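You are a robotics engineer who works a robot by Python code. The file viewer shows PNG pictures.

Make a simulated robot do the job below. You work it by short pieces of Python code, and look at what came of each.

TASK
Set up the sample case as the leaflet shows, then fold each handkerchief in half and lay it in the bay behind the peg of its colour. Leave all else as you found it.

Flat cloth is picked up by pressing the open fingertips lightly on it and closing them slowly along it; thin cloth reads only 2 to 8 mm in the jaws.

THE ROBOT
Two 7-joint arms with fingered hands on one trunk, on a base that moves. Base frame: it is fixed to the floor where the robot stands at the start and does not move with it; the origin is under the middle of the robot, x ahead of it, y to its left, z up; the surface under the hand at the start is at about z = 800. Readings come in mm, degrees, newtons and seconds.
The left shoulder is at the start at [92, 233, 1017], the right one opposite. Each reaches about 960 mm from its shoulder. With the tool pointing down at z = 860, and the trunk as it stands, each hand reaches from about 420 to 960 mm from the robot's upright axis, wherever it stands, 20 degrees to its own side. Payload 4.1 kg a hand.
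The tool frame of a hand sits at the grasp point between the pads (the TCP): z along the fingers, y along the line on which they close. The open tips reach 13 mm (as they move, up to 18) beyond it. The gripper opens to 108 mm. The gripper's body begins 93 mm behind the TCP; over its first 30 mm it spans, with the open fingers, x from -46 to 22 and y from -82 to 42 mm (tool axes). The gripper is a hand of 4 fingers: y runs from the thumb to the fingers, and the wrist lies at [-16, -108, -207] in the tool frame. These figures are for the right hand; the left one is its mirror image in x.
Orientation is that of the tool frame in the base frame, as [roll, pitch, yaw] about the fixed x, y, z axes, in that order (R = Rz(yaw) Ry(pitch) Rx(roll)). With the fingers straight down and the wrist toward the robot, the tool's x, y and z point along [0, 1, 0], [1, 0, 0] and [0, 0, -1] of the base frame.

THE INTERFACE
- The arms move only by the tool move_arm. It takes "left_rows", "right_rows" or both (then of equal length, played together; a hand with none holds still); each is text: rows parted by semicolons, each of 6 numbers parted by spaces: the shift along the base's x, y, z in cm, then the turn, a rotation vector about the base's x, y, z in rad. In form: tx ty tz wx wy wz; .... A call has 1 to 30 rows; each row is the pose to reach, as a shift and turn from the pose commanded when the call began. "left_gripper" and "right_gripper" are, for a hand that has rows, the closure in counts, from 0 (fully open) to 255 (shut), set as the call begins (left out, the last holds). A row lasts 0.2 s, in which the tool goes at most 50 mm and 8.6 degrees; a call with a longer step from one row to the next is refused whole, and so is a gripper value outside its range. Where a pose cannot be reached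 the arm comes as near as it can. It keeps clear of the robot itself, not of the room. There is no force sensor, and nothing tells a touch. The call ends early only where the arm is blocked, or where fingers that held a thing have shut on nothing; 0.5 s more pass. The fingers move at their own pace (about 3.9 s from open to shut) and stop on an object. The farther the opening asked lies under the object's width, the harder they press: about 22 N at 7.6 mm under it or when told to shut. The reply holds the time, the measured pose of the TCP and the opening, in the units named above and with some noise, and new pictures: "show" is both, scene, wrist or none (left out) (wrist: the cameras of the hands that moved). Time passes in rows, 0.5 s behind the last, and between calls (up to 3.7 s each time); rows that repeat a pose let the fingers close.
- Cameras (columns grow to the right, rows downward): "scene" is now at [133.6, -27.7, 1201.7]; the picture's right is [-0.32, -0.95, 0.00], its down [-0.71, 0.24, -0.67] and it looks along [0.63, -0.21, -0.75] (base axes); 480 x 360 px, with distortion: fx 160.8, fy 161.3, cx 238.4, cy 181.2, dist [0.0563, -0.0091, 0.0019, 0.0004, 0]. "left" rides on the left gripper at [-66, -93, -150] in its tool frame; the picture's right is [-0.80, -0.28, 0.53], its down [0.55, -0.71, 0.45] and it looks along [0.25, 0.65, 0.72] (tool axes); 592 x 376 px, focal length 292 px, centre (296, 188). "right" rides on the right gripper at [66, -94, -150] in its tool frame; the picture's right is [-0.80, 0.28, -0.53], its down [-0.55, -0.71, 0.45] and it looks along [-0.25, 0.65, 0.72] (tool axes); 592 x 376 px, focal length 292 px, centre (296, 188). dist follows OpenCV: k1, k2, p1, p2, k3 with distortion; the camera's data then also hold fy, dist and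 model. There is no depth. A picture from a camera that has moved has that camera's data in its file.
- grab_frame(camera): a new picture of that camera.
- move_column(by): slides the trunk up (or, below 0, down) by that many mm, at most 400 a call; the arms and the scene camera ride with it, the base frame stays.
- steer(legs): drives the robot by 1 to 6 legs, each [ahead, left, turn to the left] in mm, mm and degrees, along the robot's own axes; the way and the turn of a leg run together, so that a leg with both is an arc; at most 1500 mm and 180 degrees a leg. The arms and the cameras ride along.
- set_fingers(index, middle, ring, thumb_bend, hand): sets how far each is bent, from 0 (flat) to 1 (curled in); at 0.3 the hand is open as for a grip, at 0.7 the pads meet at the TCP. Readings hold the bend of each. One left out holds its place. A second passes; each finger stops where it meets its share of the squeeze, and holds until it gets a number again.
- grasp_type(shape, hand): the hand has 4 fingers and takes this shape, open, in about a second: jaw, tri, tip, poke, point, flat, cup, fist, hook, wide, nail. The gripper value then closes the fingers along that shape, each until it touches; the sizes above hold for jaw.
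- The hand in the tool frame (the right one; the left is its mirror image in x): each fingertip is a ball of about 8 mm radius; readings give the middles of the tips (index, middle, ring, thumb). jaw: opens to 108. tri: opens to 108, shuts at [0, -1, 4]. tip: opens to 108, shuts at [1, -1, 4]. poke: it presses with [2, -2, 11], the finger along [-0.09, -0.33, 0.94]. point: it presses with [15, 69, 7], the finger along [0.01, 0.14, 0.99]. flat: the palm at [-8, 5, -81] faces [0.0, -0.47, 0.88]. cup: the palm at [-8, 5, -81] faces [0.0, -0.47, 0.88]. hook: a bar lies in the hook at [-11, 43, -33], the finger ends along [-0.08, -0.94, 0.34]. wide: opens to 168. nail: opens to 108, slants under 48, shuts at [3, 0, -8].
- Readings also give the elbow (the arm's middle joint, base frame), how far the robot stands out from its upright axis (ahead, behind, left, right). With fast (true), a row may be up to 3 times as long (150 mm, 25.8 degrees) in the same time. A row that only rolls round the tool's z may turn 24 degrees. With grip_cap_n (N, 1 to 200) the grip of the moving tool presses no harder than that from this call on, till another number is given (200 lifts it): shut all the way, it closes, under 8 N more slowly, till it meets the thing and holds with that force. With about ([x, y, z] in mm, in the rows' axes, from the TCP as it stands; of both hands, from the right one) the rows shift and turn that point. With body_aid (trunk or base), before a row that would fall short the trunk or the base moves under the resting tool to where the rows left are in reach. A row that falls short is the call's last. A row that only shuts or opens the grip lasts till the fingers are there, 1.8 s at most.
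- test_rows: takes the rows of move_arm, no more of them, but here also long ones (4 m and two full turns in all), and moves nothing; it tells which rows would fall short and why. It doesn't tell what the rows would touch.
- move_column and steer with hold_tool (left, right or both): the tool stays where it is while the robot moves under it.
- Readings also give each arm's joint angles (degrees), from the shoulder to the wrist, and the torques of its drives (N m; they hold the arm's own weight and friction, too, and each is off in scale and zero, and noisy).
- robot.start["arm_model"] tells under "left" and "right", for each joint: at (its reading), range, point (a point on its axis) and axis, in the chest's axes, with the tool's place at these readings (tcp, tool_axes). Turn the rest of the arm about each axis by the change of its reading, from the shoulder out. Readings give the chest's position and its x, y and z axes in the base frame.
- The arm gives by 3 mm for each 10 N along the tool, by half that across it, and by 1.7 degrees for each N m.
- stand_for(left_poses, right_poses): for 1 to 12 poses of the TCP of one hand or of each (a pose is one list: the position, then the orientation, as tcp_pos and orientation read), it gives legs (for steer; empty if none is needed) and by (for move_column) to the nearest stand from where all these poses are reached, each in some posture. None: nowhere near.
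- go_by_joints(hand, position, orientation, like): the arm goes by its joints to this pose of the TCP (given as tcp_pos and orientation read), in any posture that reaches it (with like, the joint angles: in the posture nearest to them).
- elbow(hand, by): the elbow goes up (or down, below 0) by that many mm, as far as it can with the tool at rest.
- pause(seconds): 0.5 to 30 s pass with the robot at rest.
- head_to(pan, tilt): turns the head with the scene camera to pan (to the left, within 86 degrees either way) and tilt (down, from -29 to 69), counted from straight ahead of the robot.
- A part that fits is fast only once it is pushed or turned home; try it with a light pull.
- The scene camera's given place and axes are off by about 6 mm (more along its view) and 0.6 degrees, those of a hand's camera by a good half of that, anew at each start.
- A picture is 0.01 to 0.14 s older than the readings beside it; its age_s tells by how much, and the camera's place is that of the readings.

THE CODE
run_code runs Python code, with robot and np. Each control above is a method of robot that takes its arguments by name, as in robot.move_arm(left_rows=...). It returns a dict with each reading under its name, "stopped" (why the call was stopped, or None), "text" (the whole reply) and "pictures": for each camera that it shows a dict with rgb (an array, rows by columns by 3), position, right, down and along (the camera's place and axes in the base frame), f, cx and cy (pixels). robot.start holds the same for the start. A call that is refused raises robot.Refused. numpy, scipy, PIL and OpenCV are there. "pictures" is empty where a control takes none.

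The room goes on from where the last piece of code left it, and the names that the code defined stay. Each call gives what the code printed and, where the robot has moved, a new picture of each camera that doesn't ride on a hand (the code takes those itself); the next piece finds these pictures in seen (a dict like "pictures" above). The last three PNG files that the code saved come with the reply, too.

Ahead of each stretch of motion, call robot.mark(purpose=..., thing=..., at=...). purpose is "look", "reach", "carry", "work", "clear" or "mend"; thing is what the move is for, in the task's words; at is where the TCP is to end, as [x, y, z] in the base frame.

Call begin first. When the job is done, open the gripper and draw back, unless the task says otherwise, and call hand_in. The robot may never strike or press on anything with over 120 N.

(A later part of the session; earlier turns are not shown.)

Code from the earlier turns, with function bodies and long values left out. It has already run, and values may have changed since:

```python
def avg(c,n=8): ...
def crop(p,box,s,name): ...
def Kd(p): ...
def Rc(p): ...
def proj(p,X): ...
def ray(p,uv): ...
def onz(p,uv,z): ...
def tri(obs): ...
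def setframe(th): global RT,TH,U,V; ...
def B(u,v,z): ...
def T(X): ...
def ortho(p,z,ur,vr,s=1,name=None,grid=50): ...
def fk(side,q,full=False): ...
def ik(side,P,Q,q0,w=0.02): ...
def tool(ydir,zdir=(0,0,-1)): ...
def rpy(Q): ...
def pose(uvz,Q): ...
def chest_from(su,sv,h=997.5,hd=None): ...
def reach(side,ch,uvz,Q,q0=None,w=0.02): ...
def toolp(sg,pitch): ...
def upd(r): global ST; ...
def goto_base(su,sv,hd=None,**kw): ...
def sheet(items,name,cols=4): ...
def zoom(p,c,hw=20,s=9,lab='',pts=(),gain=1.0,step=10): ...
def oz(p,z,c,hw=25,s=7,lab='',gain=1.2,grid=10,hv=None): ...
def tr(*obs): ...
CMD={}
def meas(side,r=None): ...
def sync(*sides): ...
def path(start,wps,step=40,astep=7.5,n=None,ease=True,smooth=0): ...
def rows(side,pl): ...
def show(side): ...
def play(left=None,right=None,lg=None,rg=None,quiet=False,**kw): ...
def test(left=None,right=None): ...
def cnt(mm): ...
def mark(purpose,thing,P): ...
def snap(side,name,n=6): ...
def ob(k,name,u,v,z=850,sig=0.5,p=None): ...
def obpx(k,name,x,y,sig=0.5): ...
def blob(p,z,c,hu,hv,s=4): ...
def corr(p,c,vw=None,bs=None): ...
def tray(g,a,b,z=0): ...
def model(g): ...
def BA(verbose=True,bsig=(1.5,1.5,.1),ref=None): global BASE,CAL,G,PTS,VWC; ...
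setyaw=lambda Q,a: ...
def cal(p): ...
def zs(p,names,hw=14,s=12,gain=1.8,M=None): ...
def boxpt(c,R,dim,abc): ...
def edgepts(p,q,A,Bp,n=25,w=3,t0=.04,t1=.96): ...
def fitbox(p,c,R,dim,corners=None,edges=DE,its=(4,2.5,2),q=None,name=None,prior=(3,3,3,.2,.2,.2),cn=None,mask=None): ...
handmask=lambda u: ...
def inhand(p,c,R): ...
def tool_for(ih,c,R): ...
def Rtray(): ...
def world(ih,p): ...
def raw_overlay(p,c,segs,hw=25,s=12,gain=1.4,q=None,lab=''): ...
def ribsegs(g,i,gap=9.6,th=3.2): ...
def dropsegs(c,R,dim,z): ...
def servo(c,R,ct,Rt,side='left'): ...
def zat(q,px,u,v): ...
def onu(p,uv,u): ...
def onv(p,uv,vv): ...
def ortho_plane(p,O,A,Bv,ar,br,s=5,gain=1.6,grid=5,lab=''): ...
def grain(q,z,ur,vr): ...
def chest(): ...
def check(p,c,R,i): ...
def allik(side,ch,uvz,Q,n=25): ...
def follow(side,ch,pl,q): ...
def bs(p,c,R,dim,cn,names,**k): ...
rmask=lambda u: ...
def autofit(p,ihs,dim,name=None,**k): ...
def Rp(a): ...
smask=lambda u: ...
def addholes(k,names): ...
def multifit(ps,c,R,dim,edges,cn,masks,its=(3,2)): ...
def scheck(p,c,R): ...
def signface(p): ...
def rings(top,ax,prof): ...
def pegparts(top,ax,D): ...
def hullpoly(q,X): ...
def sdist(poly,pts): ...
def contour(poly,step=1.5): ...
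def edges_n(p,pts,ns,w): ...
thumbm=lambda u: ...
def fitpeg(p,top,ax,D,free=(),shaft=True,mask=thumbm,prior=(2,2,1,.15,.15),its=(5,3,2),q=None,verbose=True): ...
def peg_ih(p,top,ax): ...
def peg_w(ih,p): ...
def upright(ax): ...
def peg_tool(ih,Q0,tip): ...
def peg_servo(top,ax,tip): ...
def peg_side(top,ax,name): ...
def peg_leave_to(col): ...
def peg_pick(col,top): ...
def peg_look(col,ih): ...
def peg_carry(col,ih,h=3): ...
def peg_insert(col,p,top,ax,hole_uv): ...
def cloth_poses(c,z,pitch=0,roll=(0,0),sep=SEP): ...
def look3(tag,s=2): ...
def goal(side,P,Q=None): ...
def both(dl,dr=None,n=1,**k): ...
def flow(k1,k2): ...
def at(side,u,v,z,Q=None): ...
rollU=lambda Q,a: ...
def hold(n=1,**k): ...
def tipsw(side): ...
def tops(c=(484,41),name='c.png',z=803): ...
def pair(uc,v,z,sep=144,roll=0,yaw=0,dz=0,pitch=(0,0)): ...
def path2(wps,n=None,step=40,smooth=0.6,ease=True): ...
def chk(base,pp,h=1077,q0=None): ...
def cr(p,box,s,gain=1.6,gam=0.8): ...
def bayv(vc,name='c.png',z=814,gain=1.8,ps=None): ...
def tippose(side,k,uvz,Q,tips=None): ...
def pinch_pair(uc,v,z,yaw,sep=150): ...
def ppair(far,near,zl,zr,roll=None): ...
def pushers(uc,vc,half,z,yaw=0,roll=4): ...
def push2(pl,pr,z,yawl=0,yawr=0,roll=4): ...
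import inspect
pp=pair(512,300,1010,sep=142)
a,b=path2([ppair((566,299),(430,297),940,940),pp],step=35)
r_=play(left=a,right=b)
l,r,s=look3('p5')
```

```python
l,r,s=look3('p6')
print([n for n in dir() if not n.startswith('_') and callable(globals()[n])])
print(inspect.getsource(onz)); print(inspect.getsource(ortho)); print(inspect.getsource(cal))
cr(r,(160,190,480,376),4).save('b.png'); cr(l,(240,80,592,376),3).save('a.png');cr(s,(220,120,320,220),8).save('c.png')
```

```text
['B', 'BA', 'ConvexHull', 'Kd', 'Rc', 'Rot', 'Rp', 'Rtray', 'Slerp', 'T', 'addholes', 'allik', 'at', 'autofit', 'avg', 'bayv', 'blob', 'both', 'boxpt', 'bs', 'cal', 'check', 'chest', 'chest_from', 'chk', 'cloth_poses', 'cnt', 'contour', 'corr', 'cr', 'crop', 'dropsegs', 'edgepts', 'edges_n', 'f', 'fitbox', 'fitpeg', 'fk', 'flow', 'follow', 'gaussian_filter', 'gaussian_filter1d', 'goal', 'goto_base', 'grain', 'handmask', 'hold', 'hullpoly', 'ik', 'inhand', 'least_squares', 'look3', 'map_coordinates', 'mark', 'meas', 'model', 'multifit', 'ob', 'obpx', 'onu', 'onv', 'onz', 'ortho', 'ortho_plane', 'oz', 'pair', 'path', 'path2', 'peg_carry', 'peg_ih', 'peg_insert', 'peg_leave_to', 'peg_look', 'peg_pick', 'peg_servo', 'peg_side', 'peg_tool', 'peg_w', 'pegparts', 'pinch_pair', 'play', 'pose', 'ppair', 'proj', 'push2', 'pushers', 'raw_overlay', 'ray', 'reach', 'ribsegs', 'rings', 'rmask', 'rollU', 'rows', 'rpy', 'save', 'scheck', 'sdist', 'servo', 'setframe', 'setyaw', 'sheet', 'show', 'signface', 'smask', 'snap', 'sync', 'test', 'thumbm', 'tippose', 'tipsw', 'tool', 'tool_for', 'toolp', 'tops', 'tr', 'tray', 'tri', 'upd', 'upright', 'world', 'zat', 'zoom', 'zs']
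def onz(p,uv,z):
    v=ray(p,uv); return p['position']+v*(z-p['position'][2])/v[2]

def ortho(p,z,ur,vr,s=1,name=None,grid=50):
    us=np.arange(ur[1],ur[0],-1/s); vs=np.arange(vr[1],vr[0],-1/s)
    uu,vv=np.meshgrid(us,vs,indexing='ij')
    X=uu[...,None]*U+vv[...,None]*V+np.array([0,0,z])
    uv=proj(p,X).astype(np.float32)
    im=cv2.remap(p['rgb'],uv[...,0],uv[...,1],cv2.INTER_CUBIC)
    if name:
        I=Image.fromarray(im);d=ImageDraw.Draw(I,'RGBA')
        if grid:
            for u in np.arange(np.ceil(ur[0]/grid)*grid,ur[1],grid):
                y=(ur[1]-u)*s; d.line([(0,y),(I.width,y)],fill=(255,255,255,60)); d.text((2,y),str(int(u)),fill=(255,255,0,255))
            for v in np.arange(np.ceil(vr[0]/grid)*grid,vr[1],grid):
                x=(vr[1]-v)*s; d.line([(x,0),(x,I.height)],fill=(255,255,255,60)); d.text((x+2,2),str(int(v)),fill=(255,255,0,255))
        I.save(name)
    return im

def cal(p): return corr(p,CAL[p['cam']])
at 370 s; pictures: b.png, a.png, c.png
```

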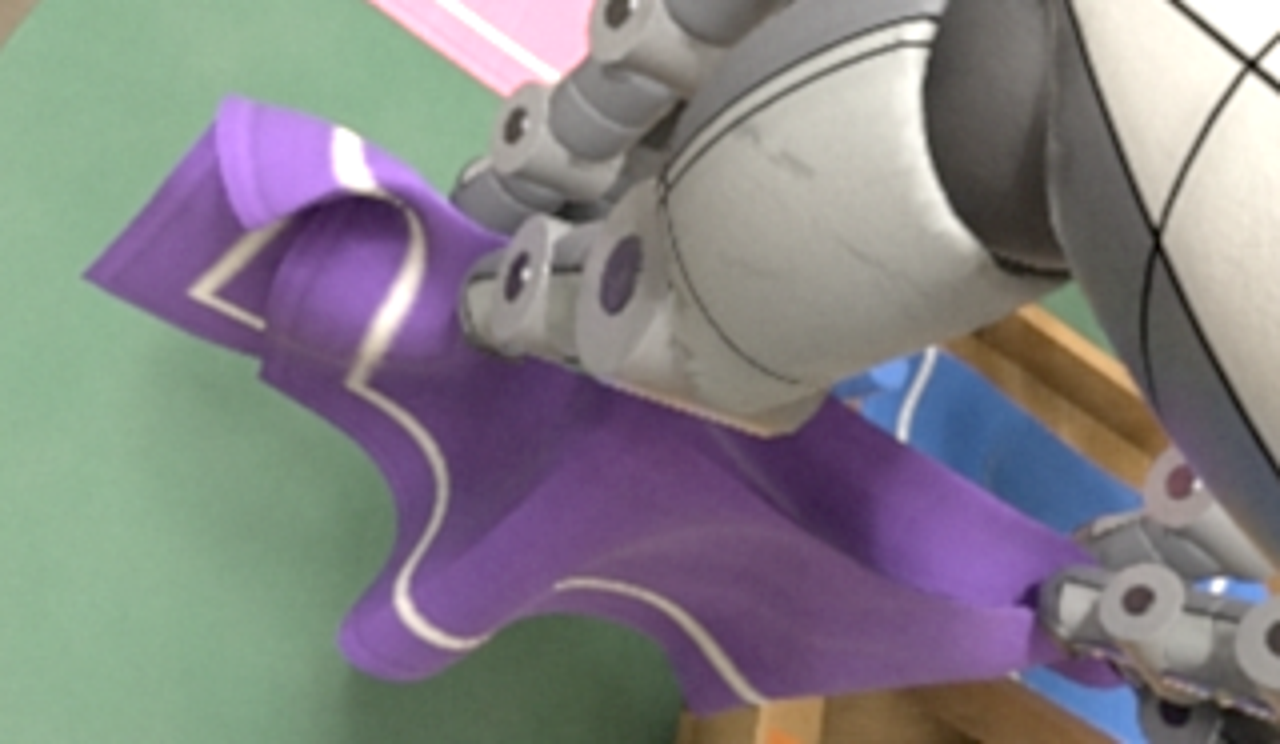

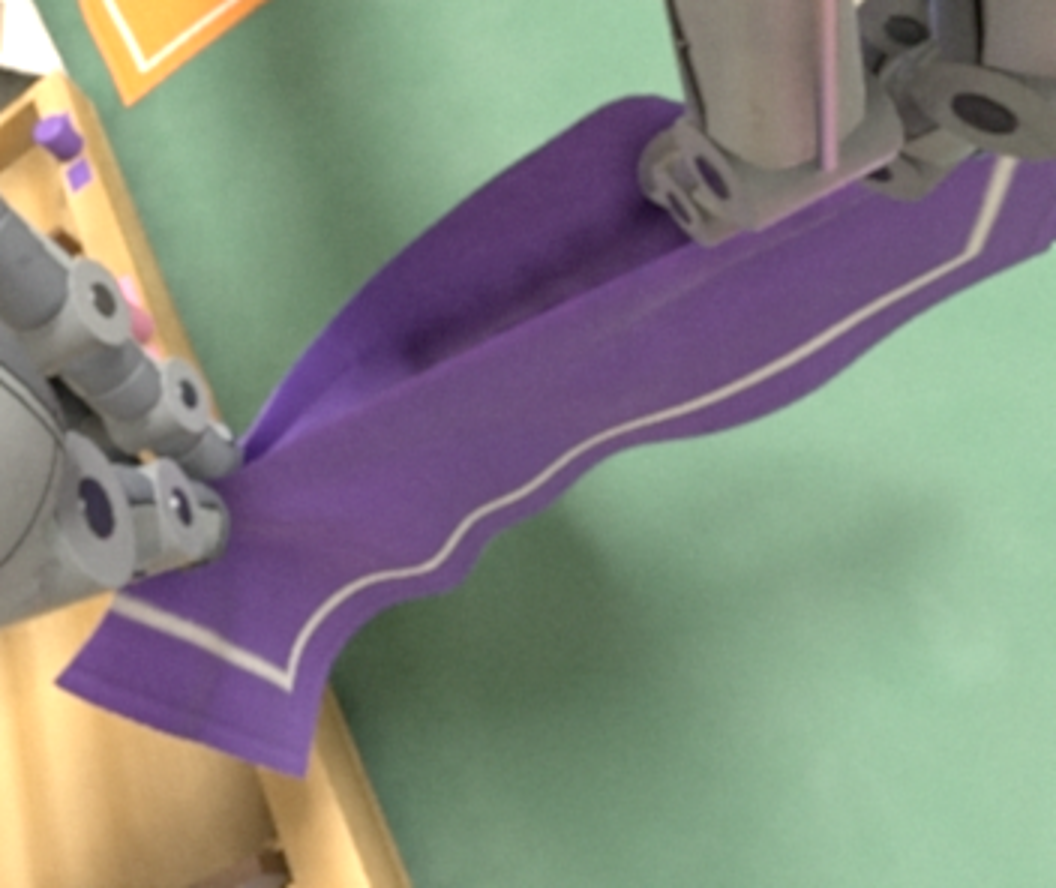

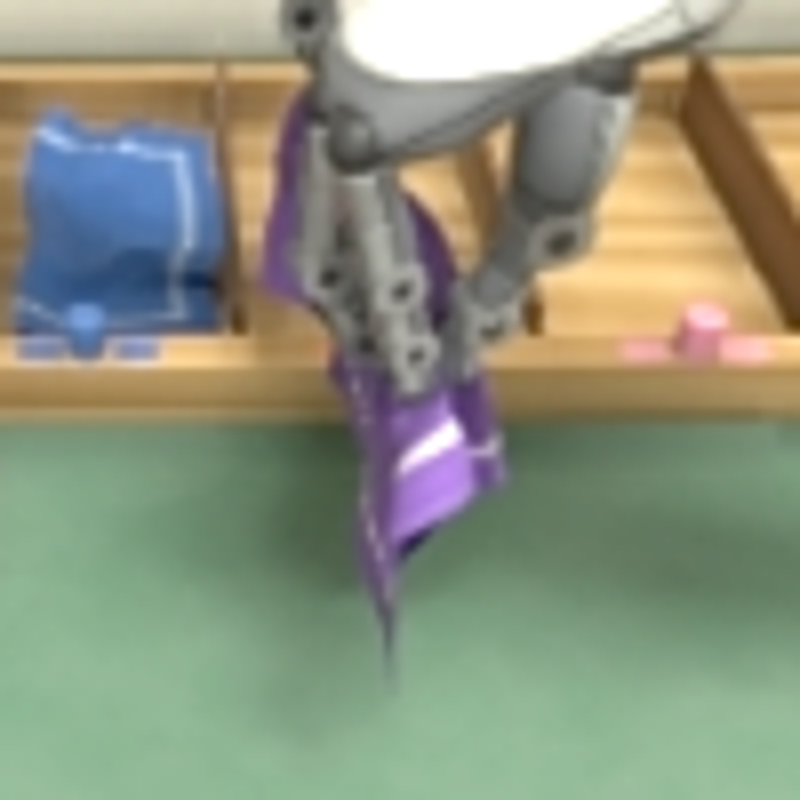

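```python
R_=cal(r);L_=cal(l);S_=cal(s)
def rp(x,y): return (160+x/4-.5,190+y/4-.5)
def lp(x,y): return (240+x/3-.5,80+y/3-.5)
def sp(x,y): return (220+x/8-.5,120+y/8-.5)
def tri2(obs):
    A=np.zeros((3,3));b=np.zeros(3)
    for p,uv in obs:
        d=ray(p,uv);d=d/np.linalg.norm(d);M=np.eye(3)-np.outer(d,d);A+=M;b+=M@p['position']
    X=np.linalg.solve(A,b); return T(X).round(1),[np.round(proj(p,X)-np.array(uv),1) for p,uv in obs]
print('left near corner',tri2([(R_,rp(83,275)),(S_,sp(391,700))]))
print('left near white',tri2([(R_,rp(193,292)),(L_,lp(973,254))]))
print('left far corner',tri2([(L_,lp(303,777)),(S_,sp(265,288))]))
for v in (310,300,290,280):
    print(v,'right near corner',T(onv(R_,rp(260,377),v)).round(0),'white',T(onv(R_,rp(352,382),v)).round(0))
```

```text
left near corner (array([389.6, 301.6, 890.3]), [array([-0.6,  0.2]), array([-0.2, -0.1])])
left near white (array([410.2, 302.2, 913.6]), [array([-0.1, -0.2]), array([-0.3,  0. ])])
left far corner (array([619.6, 334.4, 905.5]), [array([-0.5, -0.8]), array([-0.2,  0.1])])
310 right near corner [303. 448. 865.] white [317. 454. 893.]
300 right near corner [300. 437. 894.] white [313. 441. 919.]
290 right near corner [297. 425. 923.] white [309. 429. 945.]
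280 right near corner [295. 413. 952.] white [305. 417. 972.]
at 370 s; pictures: none, as the robot has not moved
```

```python
for p_ in (-15,15):
    Q=toolp(1,p_); print(p_,T(Q[:,2]).round(2))
print('right near corner',tri2([(R_,rp(260,377)),(S_,sp(402,568))]))
print('flute tip',tri2([(R_,rp(345,655)),(S_,sp(500,485))]))
print('flute white',tri2([(R_,rp(403,610)),(S_,sp(498,445))]))
for base in ((112,-50),(112,0),(112,-90)):
  for v,z,ro in ((70,985,0),(70,935,0),(19,895,-5),(-31,884,-10),(-90,868,-15),(-92,832,-15)):
    for pit in (0,):
        res=chk(base,pair(799,v,z,sep=144,roll=(ro*0.7,ro),pitch=(0,pit)))
        print(base,v,z,[ (np.round(q).astype(int).tolist(),round(float(e),1)) for q,e in res])
```

```text
-15 [-0.3 -0.  -1. ]
15 [ 0.3  0.  -1. ]
right near corner (array([432.5, 293.7, 913.4]), [array([ 0.8, -0.3]), array([0.1, 0.2])])
flute tip (array([470.4, 251.4, 920.5]), [array([-0.2,  0.1]), array([-0., -0.])])
flute white (array([468.2, 257.4, 944.7]), [array([-0.6,  0.3]), array([-0.1, -0.1])])
(112, -50) 70 985 [([78, 31, -30, 60, 92, -97, -48], 0.0), ([85, 27, -54, 91, 96, -72, -11], 0.0)]
(112, -50) 70 935 [([74, 31, -31, 62, 90, -94, -49], 0.0), ([81, 27, -57, 92, 92, -69, -12], 0.0)]
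(112, -50) 19 895 [([71, 27, -32, 62, 89, -88, -49], 0.0), ([77, 31, -58, 96, 91, -71, -13], 0.0)]
(112, -50) -31 884 [([71, 23, -32, 60, 89, -84, -49], 0.0), ([76, 35, -59, 99, 91, -75, -14], 0.0)]
(112, -50) -90 868 [([71, 17, -33, 56, 88, -79, -50], 0.0), ([74, 40, -60, 102, 91, -78, -16], 0.0)]
(112, -50) -92 832 [([70, 16, -34, 54, 87, -77, -52], 0.0), ([71, 39, -62, 101, 88, -76, -17], 0.0)]
(112, 0) 70 985 [([80, 27, -32, 59, 90, -94, -45], 0.0), ([82, 33, -52, 96, 97, -73, -12], 0.0)]
(112, 0) 70 935 [([75, 27, -33, 61, 89, -91, -46], 0.0), ([78, 33, -55, 97, 94, -70, -13], 0.0)]
(112, 0) 19 895 [([73, 22, -34, 60, 88, -85, -47], 0.0), ([75, 37, -56, 100, 92, -72, -15], 0.0)]
(112, 0) -31 884 [([74, 18, -34, 57, 87, -81, -47], 0.0), ([73, 41, -57, 102, 93, -76, -17], 0.0)]
(112, 0) -90 868 [([75, 12, -34, 50, 87, -76, -50], 0.0), ([72, 46, -58, 104, 93, -79, -20], 0.0)]
(112, 0) -92 832 [([73, 10, -35, 48, 87, -74, -53], 0.0), ([69, 45, -59, 104, 90, -77, -21], 0.0)]
(112, -90) 70 985 [([77, 34, -29, 59, 92, -99, -51], 0.0), ([87, 22, -55, 86, 95, -71, -10], 0.0)]
(112, -90) 70 935 [([72, 34, -30, 61, 91, -96, -52], 0.0), ([83, 22, -58, 87, 91, -68, -11], 0.0)]
(112, -90) 19 895 [([69, 30, -30, 62, 90, -90, -51], 0.0), ([80, 26, -60, 92, 90, -70, -12], 0.0)]
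(112, -90) -31 884 [([69, 26, -30, 62, 90, -86, -50], 0.0), ([78, 30, -61, 95, 90, -74, -12], 0.0)]
(112, -90) -90 868 [([69, 21, -31, 59, 89, -81, -50], 0.0), ([76, 35, -61, 99, 90, -78, -14], 0.0)]
(112, -90) -92 832 [([67, 19, -32, 58, 88, -79, -53], 0.0), ([74, 35, -63, 99, 87, -75, -15], 0.0)]
at 370 s; pictures: none, as the robot has not moved
```

```python
pp=pair(540,310,1020,sep=146,pitch=(0,-16))
print(chk((-30,392.7),pp))
mark('carry','purple handkerchief',pp[0][0])
a,b=path2([pp],n=5)
r_=play(left=a,right=b)
l,r,s=look3('p7')
cr(r,(130,170,480,376),4).save('b.png'); cr(l,(240,80,592,376),3).save('a.png');cr(s,(215,110,315,210),8).save('c.png')
```

```text
[(array([ 78.7,  21.7, -34.8,  85.8,  87.3, -90.2, -15.9]), np.float64(0.0018751965817715213)), (array([ 72.8,  54.7, -39.5, 114.5, 121.1, -81.3,  -5.9]), np.float64(0.0033696916281232424))]
left uvz [ 611.8  309.1 1019.7] err [-1.2 -0.9 -0.3] rot [-0.2  0.2 -0.1] open 0.0 q [79.0, 22.1, -34.3, 86.9, 87.6, -90.4, -15.1]
right uvz [ 469.   311.3 1020.4] err [2.  1.3 0.4] rot [-0.2 -0.3 -0.1] open 0.0 q [74.3, 54.8, -40.0, 114.6, 121.3, -81.1, -5.5]
["left joints allow a turn about the tool's z of: [60.0, -80.0]", "right joints allow a turn about the tool's z of: [140.0, -60.0]"]
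at 372 s; pictures: scene, b.png, a.png, c.png
```

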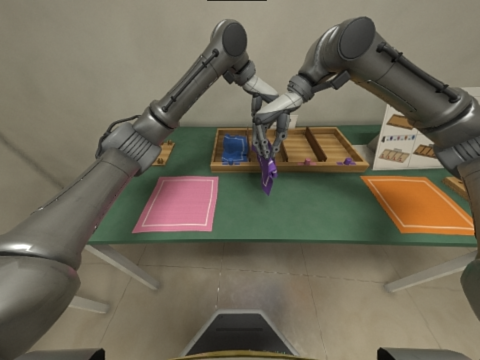

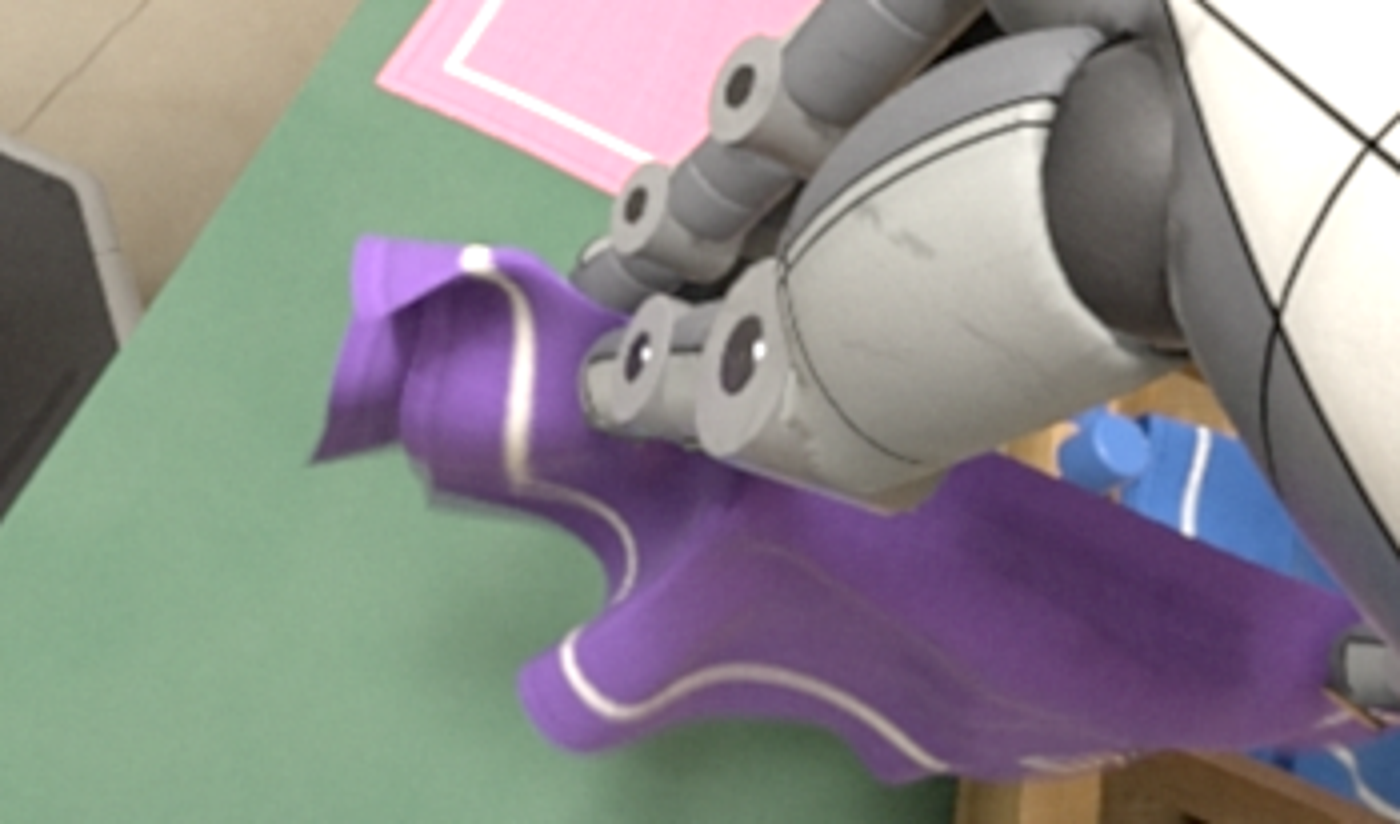

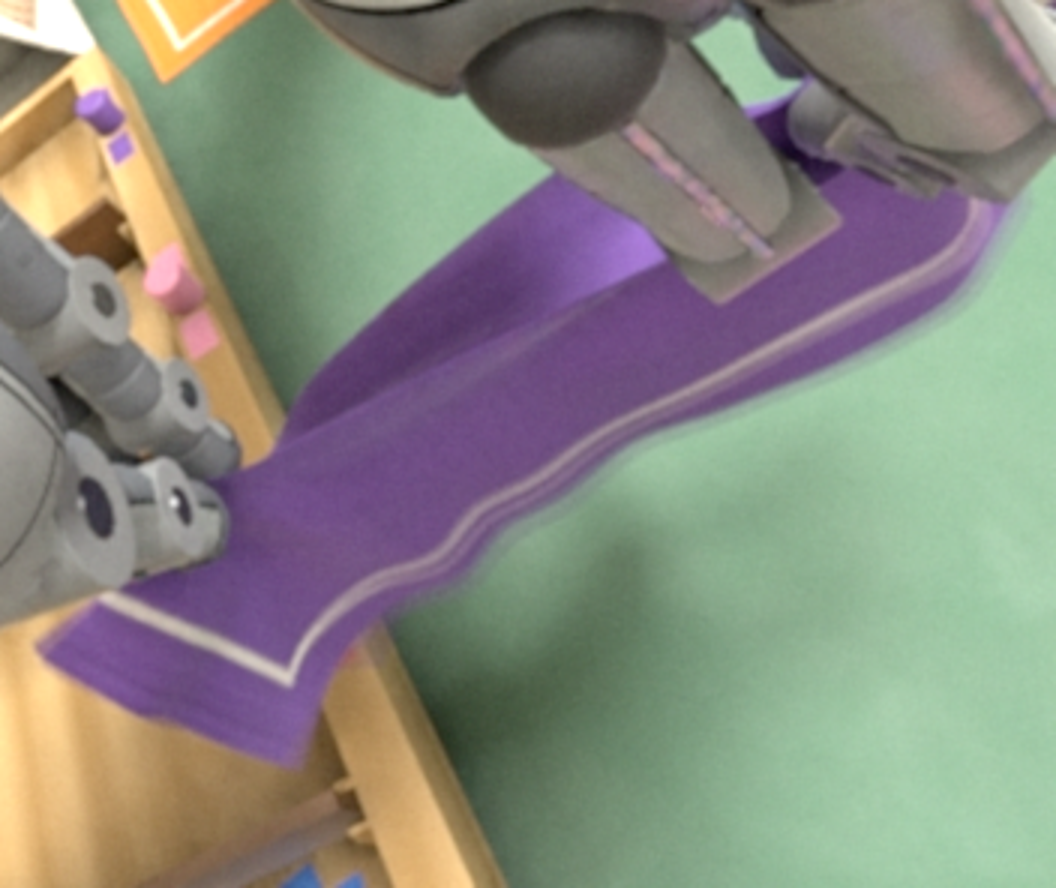

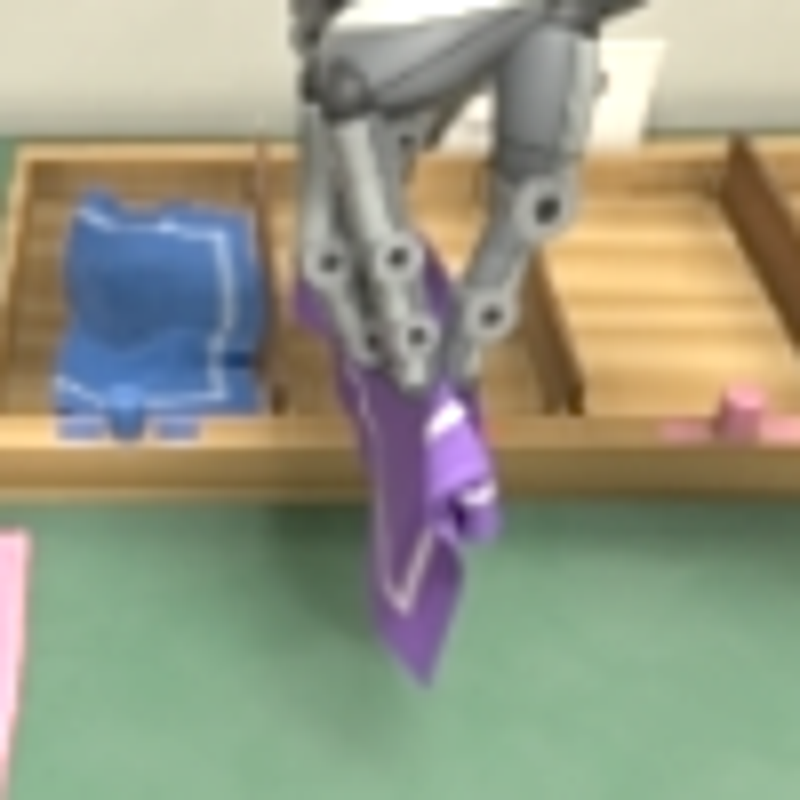

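```python
l,r,s=look3('p8')
cr(r,(130,170,520,376),3).save('b.png'); cr(l,(200,80,592,376),3).save('a.png');cr(s,(215,110,315,210),8).save('c.png')
print(tipsw('left').round(1),tipsw('right').round(1))
```

```text
[[ 602.1  306.5 1015.4]
 [ 621.2  306.9 1016. ]
 [ 638.7  309.  1019.7]
 [ 610.3  317.5 1016.3]] [[ 459.9  313.7 1018.3]
 [ 474.1  315.2 1013.3]
 [ 496.3  310.6 1012.4]
 [ 467.7  299.8 1016.3]]
at 373 s; pictures: b.png, a.png, c.png
```

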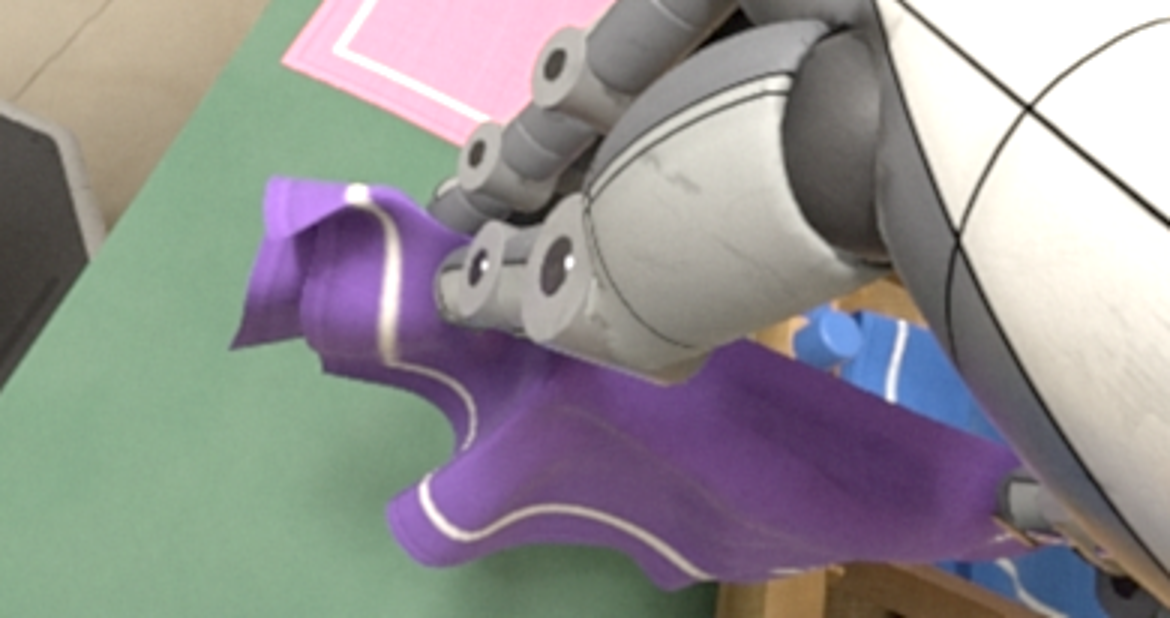

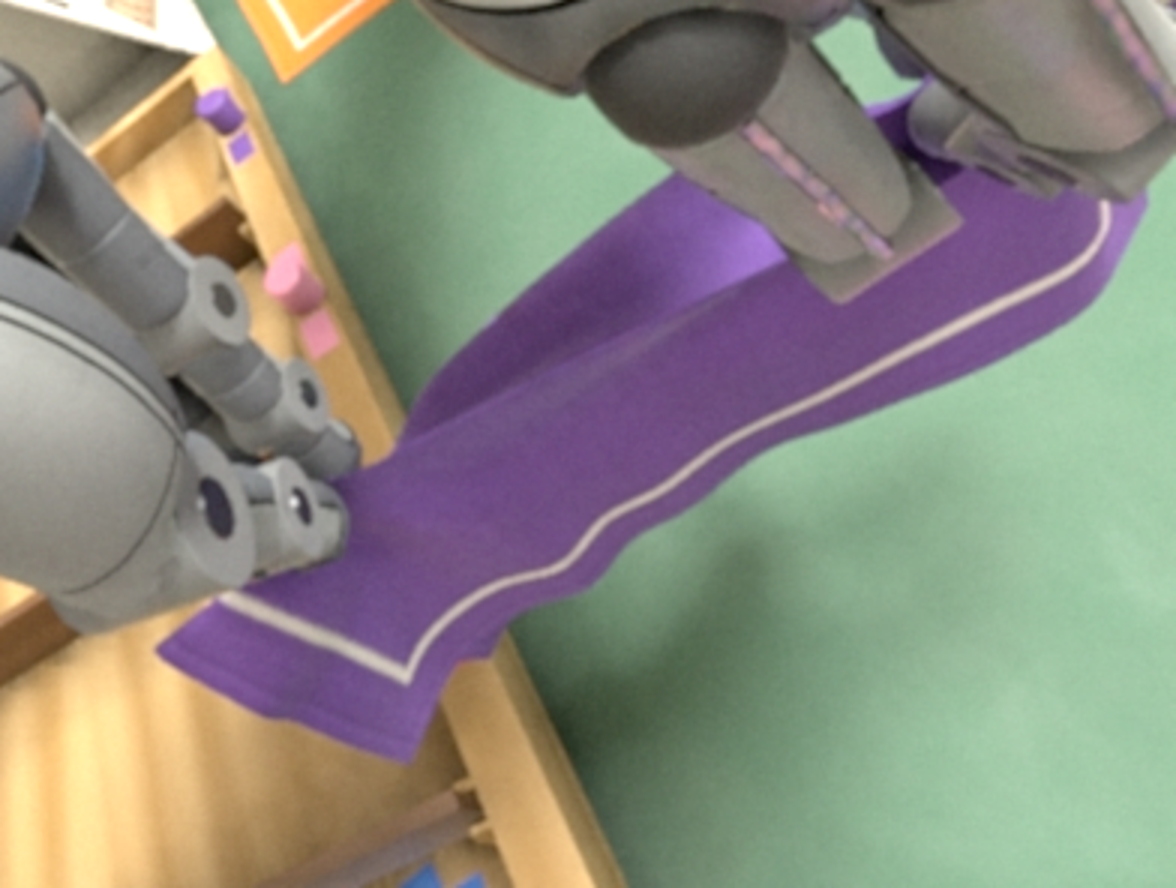

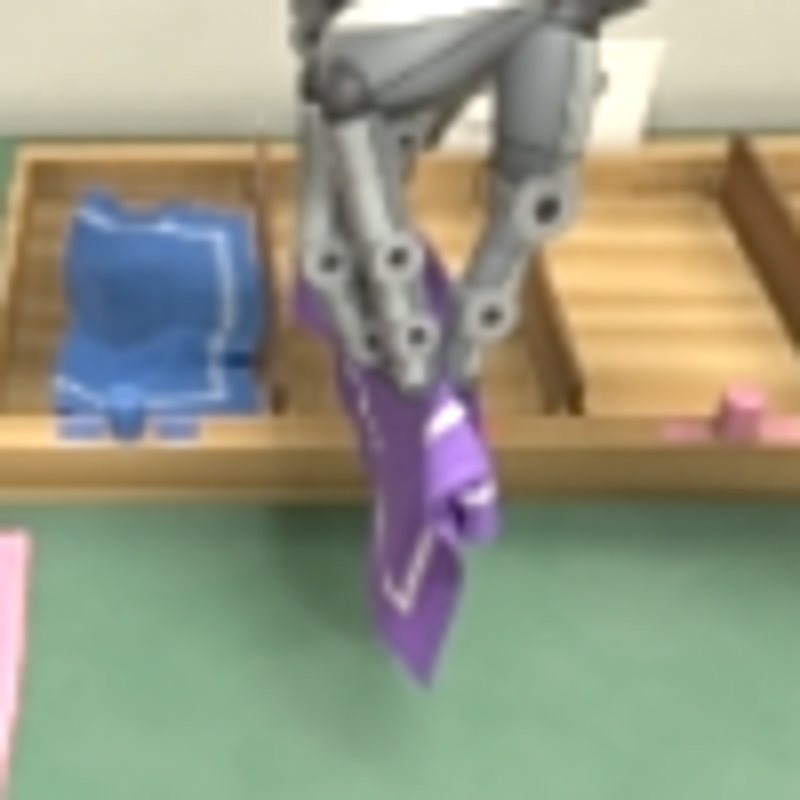

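```python
R_=cal(r);L_=cal(l);S_=cal(s)
def rp(x,y): return (130+x/3-.5,170+y/3-.5)
def lp(x,y): return (200+x/3-.5,80+y/3-.5)
def sp(x,y): return (215+x/8-.5,110+y/8-.5)
print('left near corner',tri2([(R_,rp(231,349)),(S_,sp(426,688))]))
print('left far corner',tri2([(L_,lp(410,762)),(S_,sp(297,318))]))
for v in (330,320,310,300,290):
    print(v,'R far corner',onv(L_,lp(490,657),v).round(0),'R near corner',onv(R_,rp(323,371),v).round(0),'edge',onv(R_,rp(665,590),v).round(0),'far top',onv(L_,lp(158,652),v).round(0))
```

```text
left near corner (array([417.6, 301.9, 909. ]), [array([-0.2,  0.1]), array([-0., -0.])])
left far corner (array([652.2, 337.3, 911.7]), [array([-0.8, -1.3]), array([-0.3,  0.1])])
330 R far corner [612. 330. 932.] R near corner [446. 330. 836.] edge [643. 330. 735.] far top [ 646.  330. 1028.]
320 R far corner [620. 320. 901.] R near corner [446. 320. 868.] edge [625. 320. 776.] far top [ 660.  320. 1010.]
310 R far corner [629. 310. 869.] R near corner [446. 310. 899.] edge [608. 310. 816.] far top [673. 310. 991.]
300 R far corner [638. 300. 838.] R near corner [446. 300. 930.] edge [591. 300. 856.] far top [686. 300. 972.]
290 R far corner [646. 290. 806.] R near corner [446. 290. 961.] edge [573. 290. 896.] far top [700. 290. 954.]
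at 373 s; pictures: none, as the robot has not moved
```

```python
W=[(500,230,975,0),(492,195,945,0),(492,240,926,-2),(492,290,909,-5),(492,340,885,-8),(492,380,856,-10),(492,405,832,-12)]
wps=[pair(u_,v_,z_,sep=144,roll=ro,pitch=(0,-10)) for u_,v_,z_,ro in W]
for w in wps:
    print([(np.round(q).astype(int).tolist(),round(float(e),1)) for q,e in chk((-30,392.7),w)])
a,b=path2(wps[:2],step=35); print(len(a)); print(test(a,b))
```

```text
[([77, 14, -40, 89, 80, -85, -9], 0.0), ([61, 69, -35, 128, 121, -76, -14], 0.0)]
[([76, 10, -43, 87, 77, -82, -9], 0.0), ([55, 74, -34, 129, 121, -74, -20], 0.0)]
[([70, 15, -42, 94, 77, -82, -10], 0.0), ([58, 67, -39, 131, 114, -73, -12], 0.0)]
[([63, 21, -39, 101, 78, -81, -12], 0.0), ([62, 59, -45, 132, 105, -74, -3], 0.0)]
[([57, 26, -36, 105, 80, -80, -17], 0.0), ([65, 50, -52, 130, 97, -75, 4], 0.0)]
[([51, 29, -33, 107, 82, -79, -22], 0.0), ([66, 43, -57, 128, 90, -75, 7], 0.0)]
[([46, 31, -31, 107, 83, -77, -27], 0.0), ([66, 38, -60, 125, 86, -76, 9], 0.0)]
6
every row is in reach
left fingertips at the last pose, as now bent (base frame): [[587.0, -19.0, 939.0], [605.0, -25.0, 940.0], [622.0, -30.0, 944.0], [599.0, -12.0, 941.0]]
right fingertips at the last pose, as now bent (base frame): [[455.0, 38.0, 941.0], [470.0, 34.0, 937.0], [489.0, 23.0, 939.0], [458.0, 23.0, 940.0]]
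None
at 373 s; pictures: scene
```

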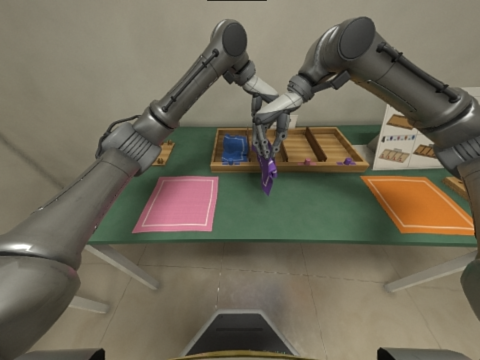

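```python
mark('mend','purple handkerchief',wps[-1][0][0])
a,b=path2(wps[:2],step=32)
play(left=a,right=b,quiet=True)
a,b=path2(wps[2:5],step=24)
r_=play(left=a,right=b)
l,r,s=look3('p9')
tops((490,280))
```

```text
["left joints allow a turn about the tool's z of: [60.0, -70.0]", "right joints allow a turn about the tool's z of: [40.0, -70.0]"]
left uvz [564.  340.1 885.4] err [-0.   0.1  0.4] rot [-0.1  0.1  0.1] open 0.0 q [58.5, 28.6, -38.0, 106.3, 82.0, -76.9, -15.4]
right uvz [421.7 341.6 885.1] err [1.7 1.6 0.1] rot [ 0.1  0.1 -0. ] open 0.0 q [65.7, 50.1, -51.3, 130.4, 97.4, -75.1, 4.1]
["left joints allow a turn about the tool's z of: [140.0, -70.0]", "right joints allow a turn about the tool's z of: [150.0, -70.0]"]
at 378 s; pictures: scene, a.png, b.png, c.png
```

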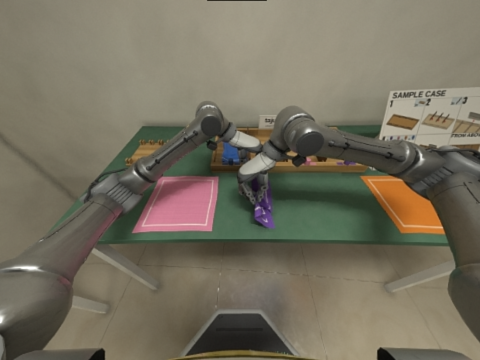

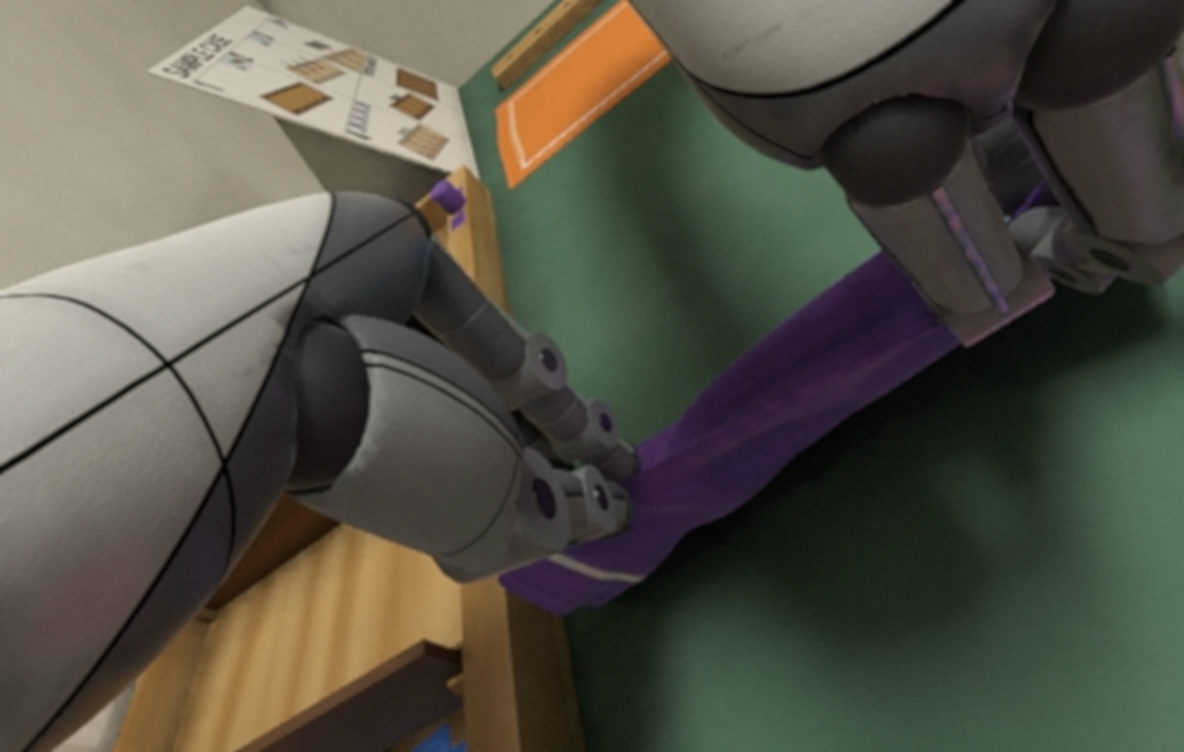

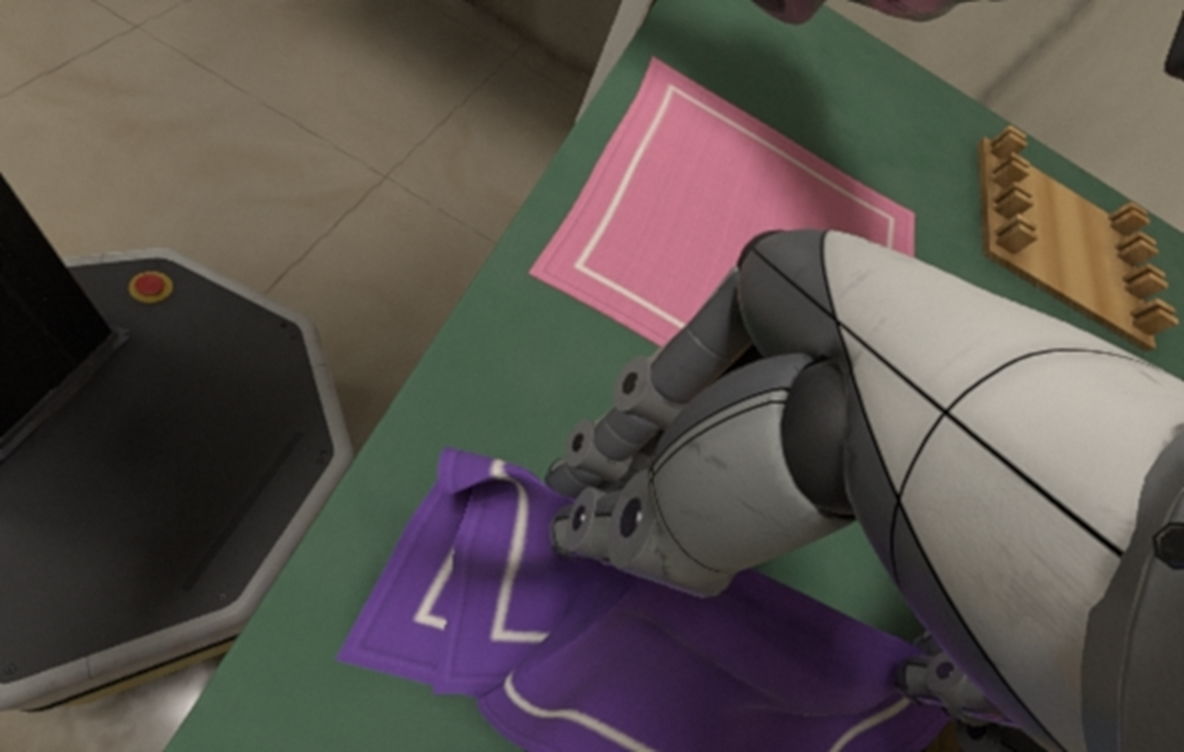

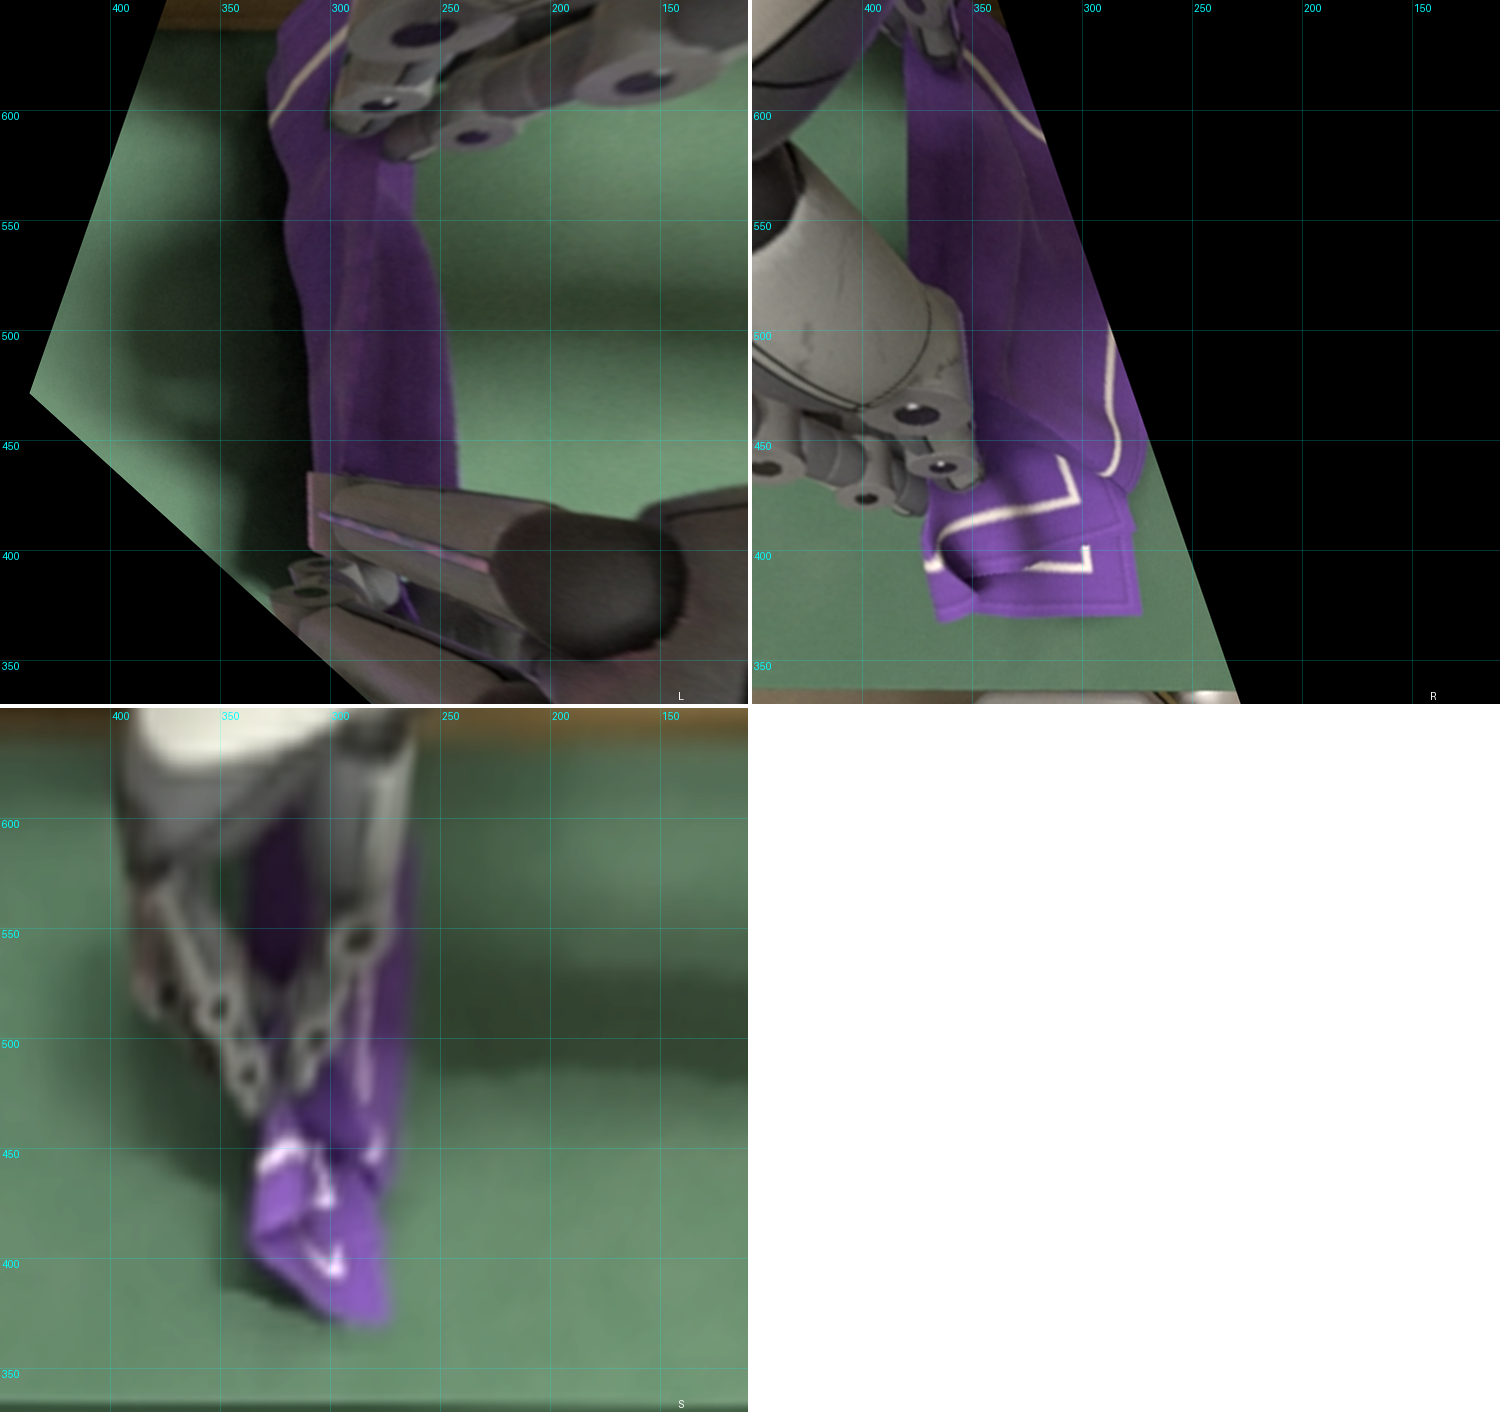

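```python
w2=[pair(492,378,858,sep=144,roll=-10,pitch=(0,-8)),pair(492,400,830,sep=144,roll=-12,pitch=(0,-5))]
a,b=path2(w2,step=24)
r_=play(left=a,right=b)
l,r,s=look3('p10')
tops((490,320))
```

```text
left uvz [564.5 401.2 829.8] err [ 0.5  1.2 -0.2] rot [-0.1  0.1  0.1] open 0.0 q [48.4, 34.0, -35.0, 108.2, 84.7, -73.2, -25.3]
right uvz [422.1 402.5 829.7] err [ 2.1  2.5 -0.3] rot [-0.2 -0.1 -0.1] open 0.0 q [66.7, 39.1, -61.6, 128.4, 80.9, -75.8, 10.6]
["left joints allow a turn about the tool's z of: [150.0, -70.0]", "right joints allow a turn about the tool's z of: [140.0, -80.0]"]
at 379 s; pictures: scene, a.png, b.png, c.png
```

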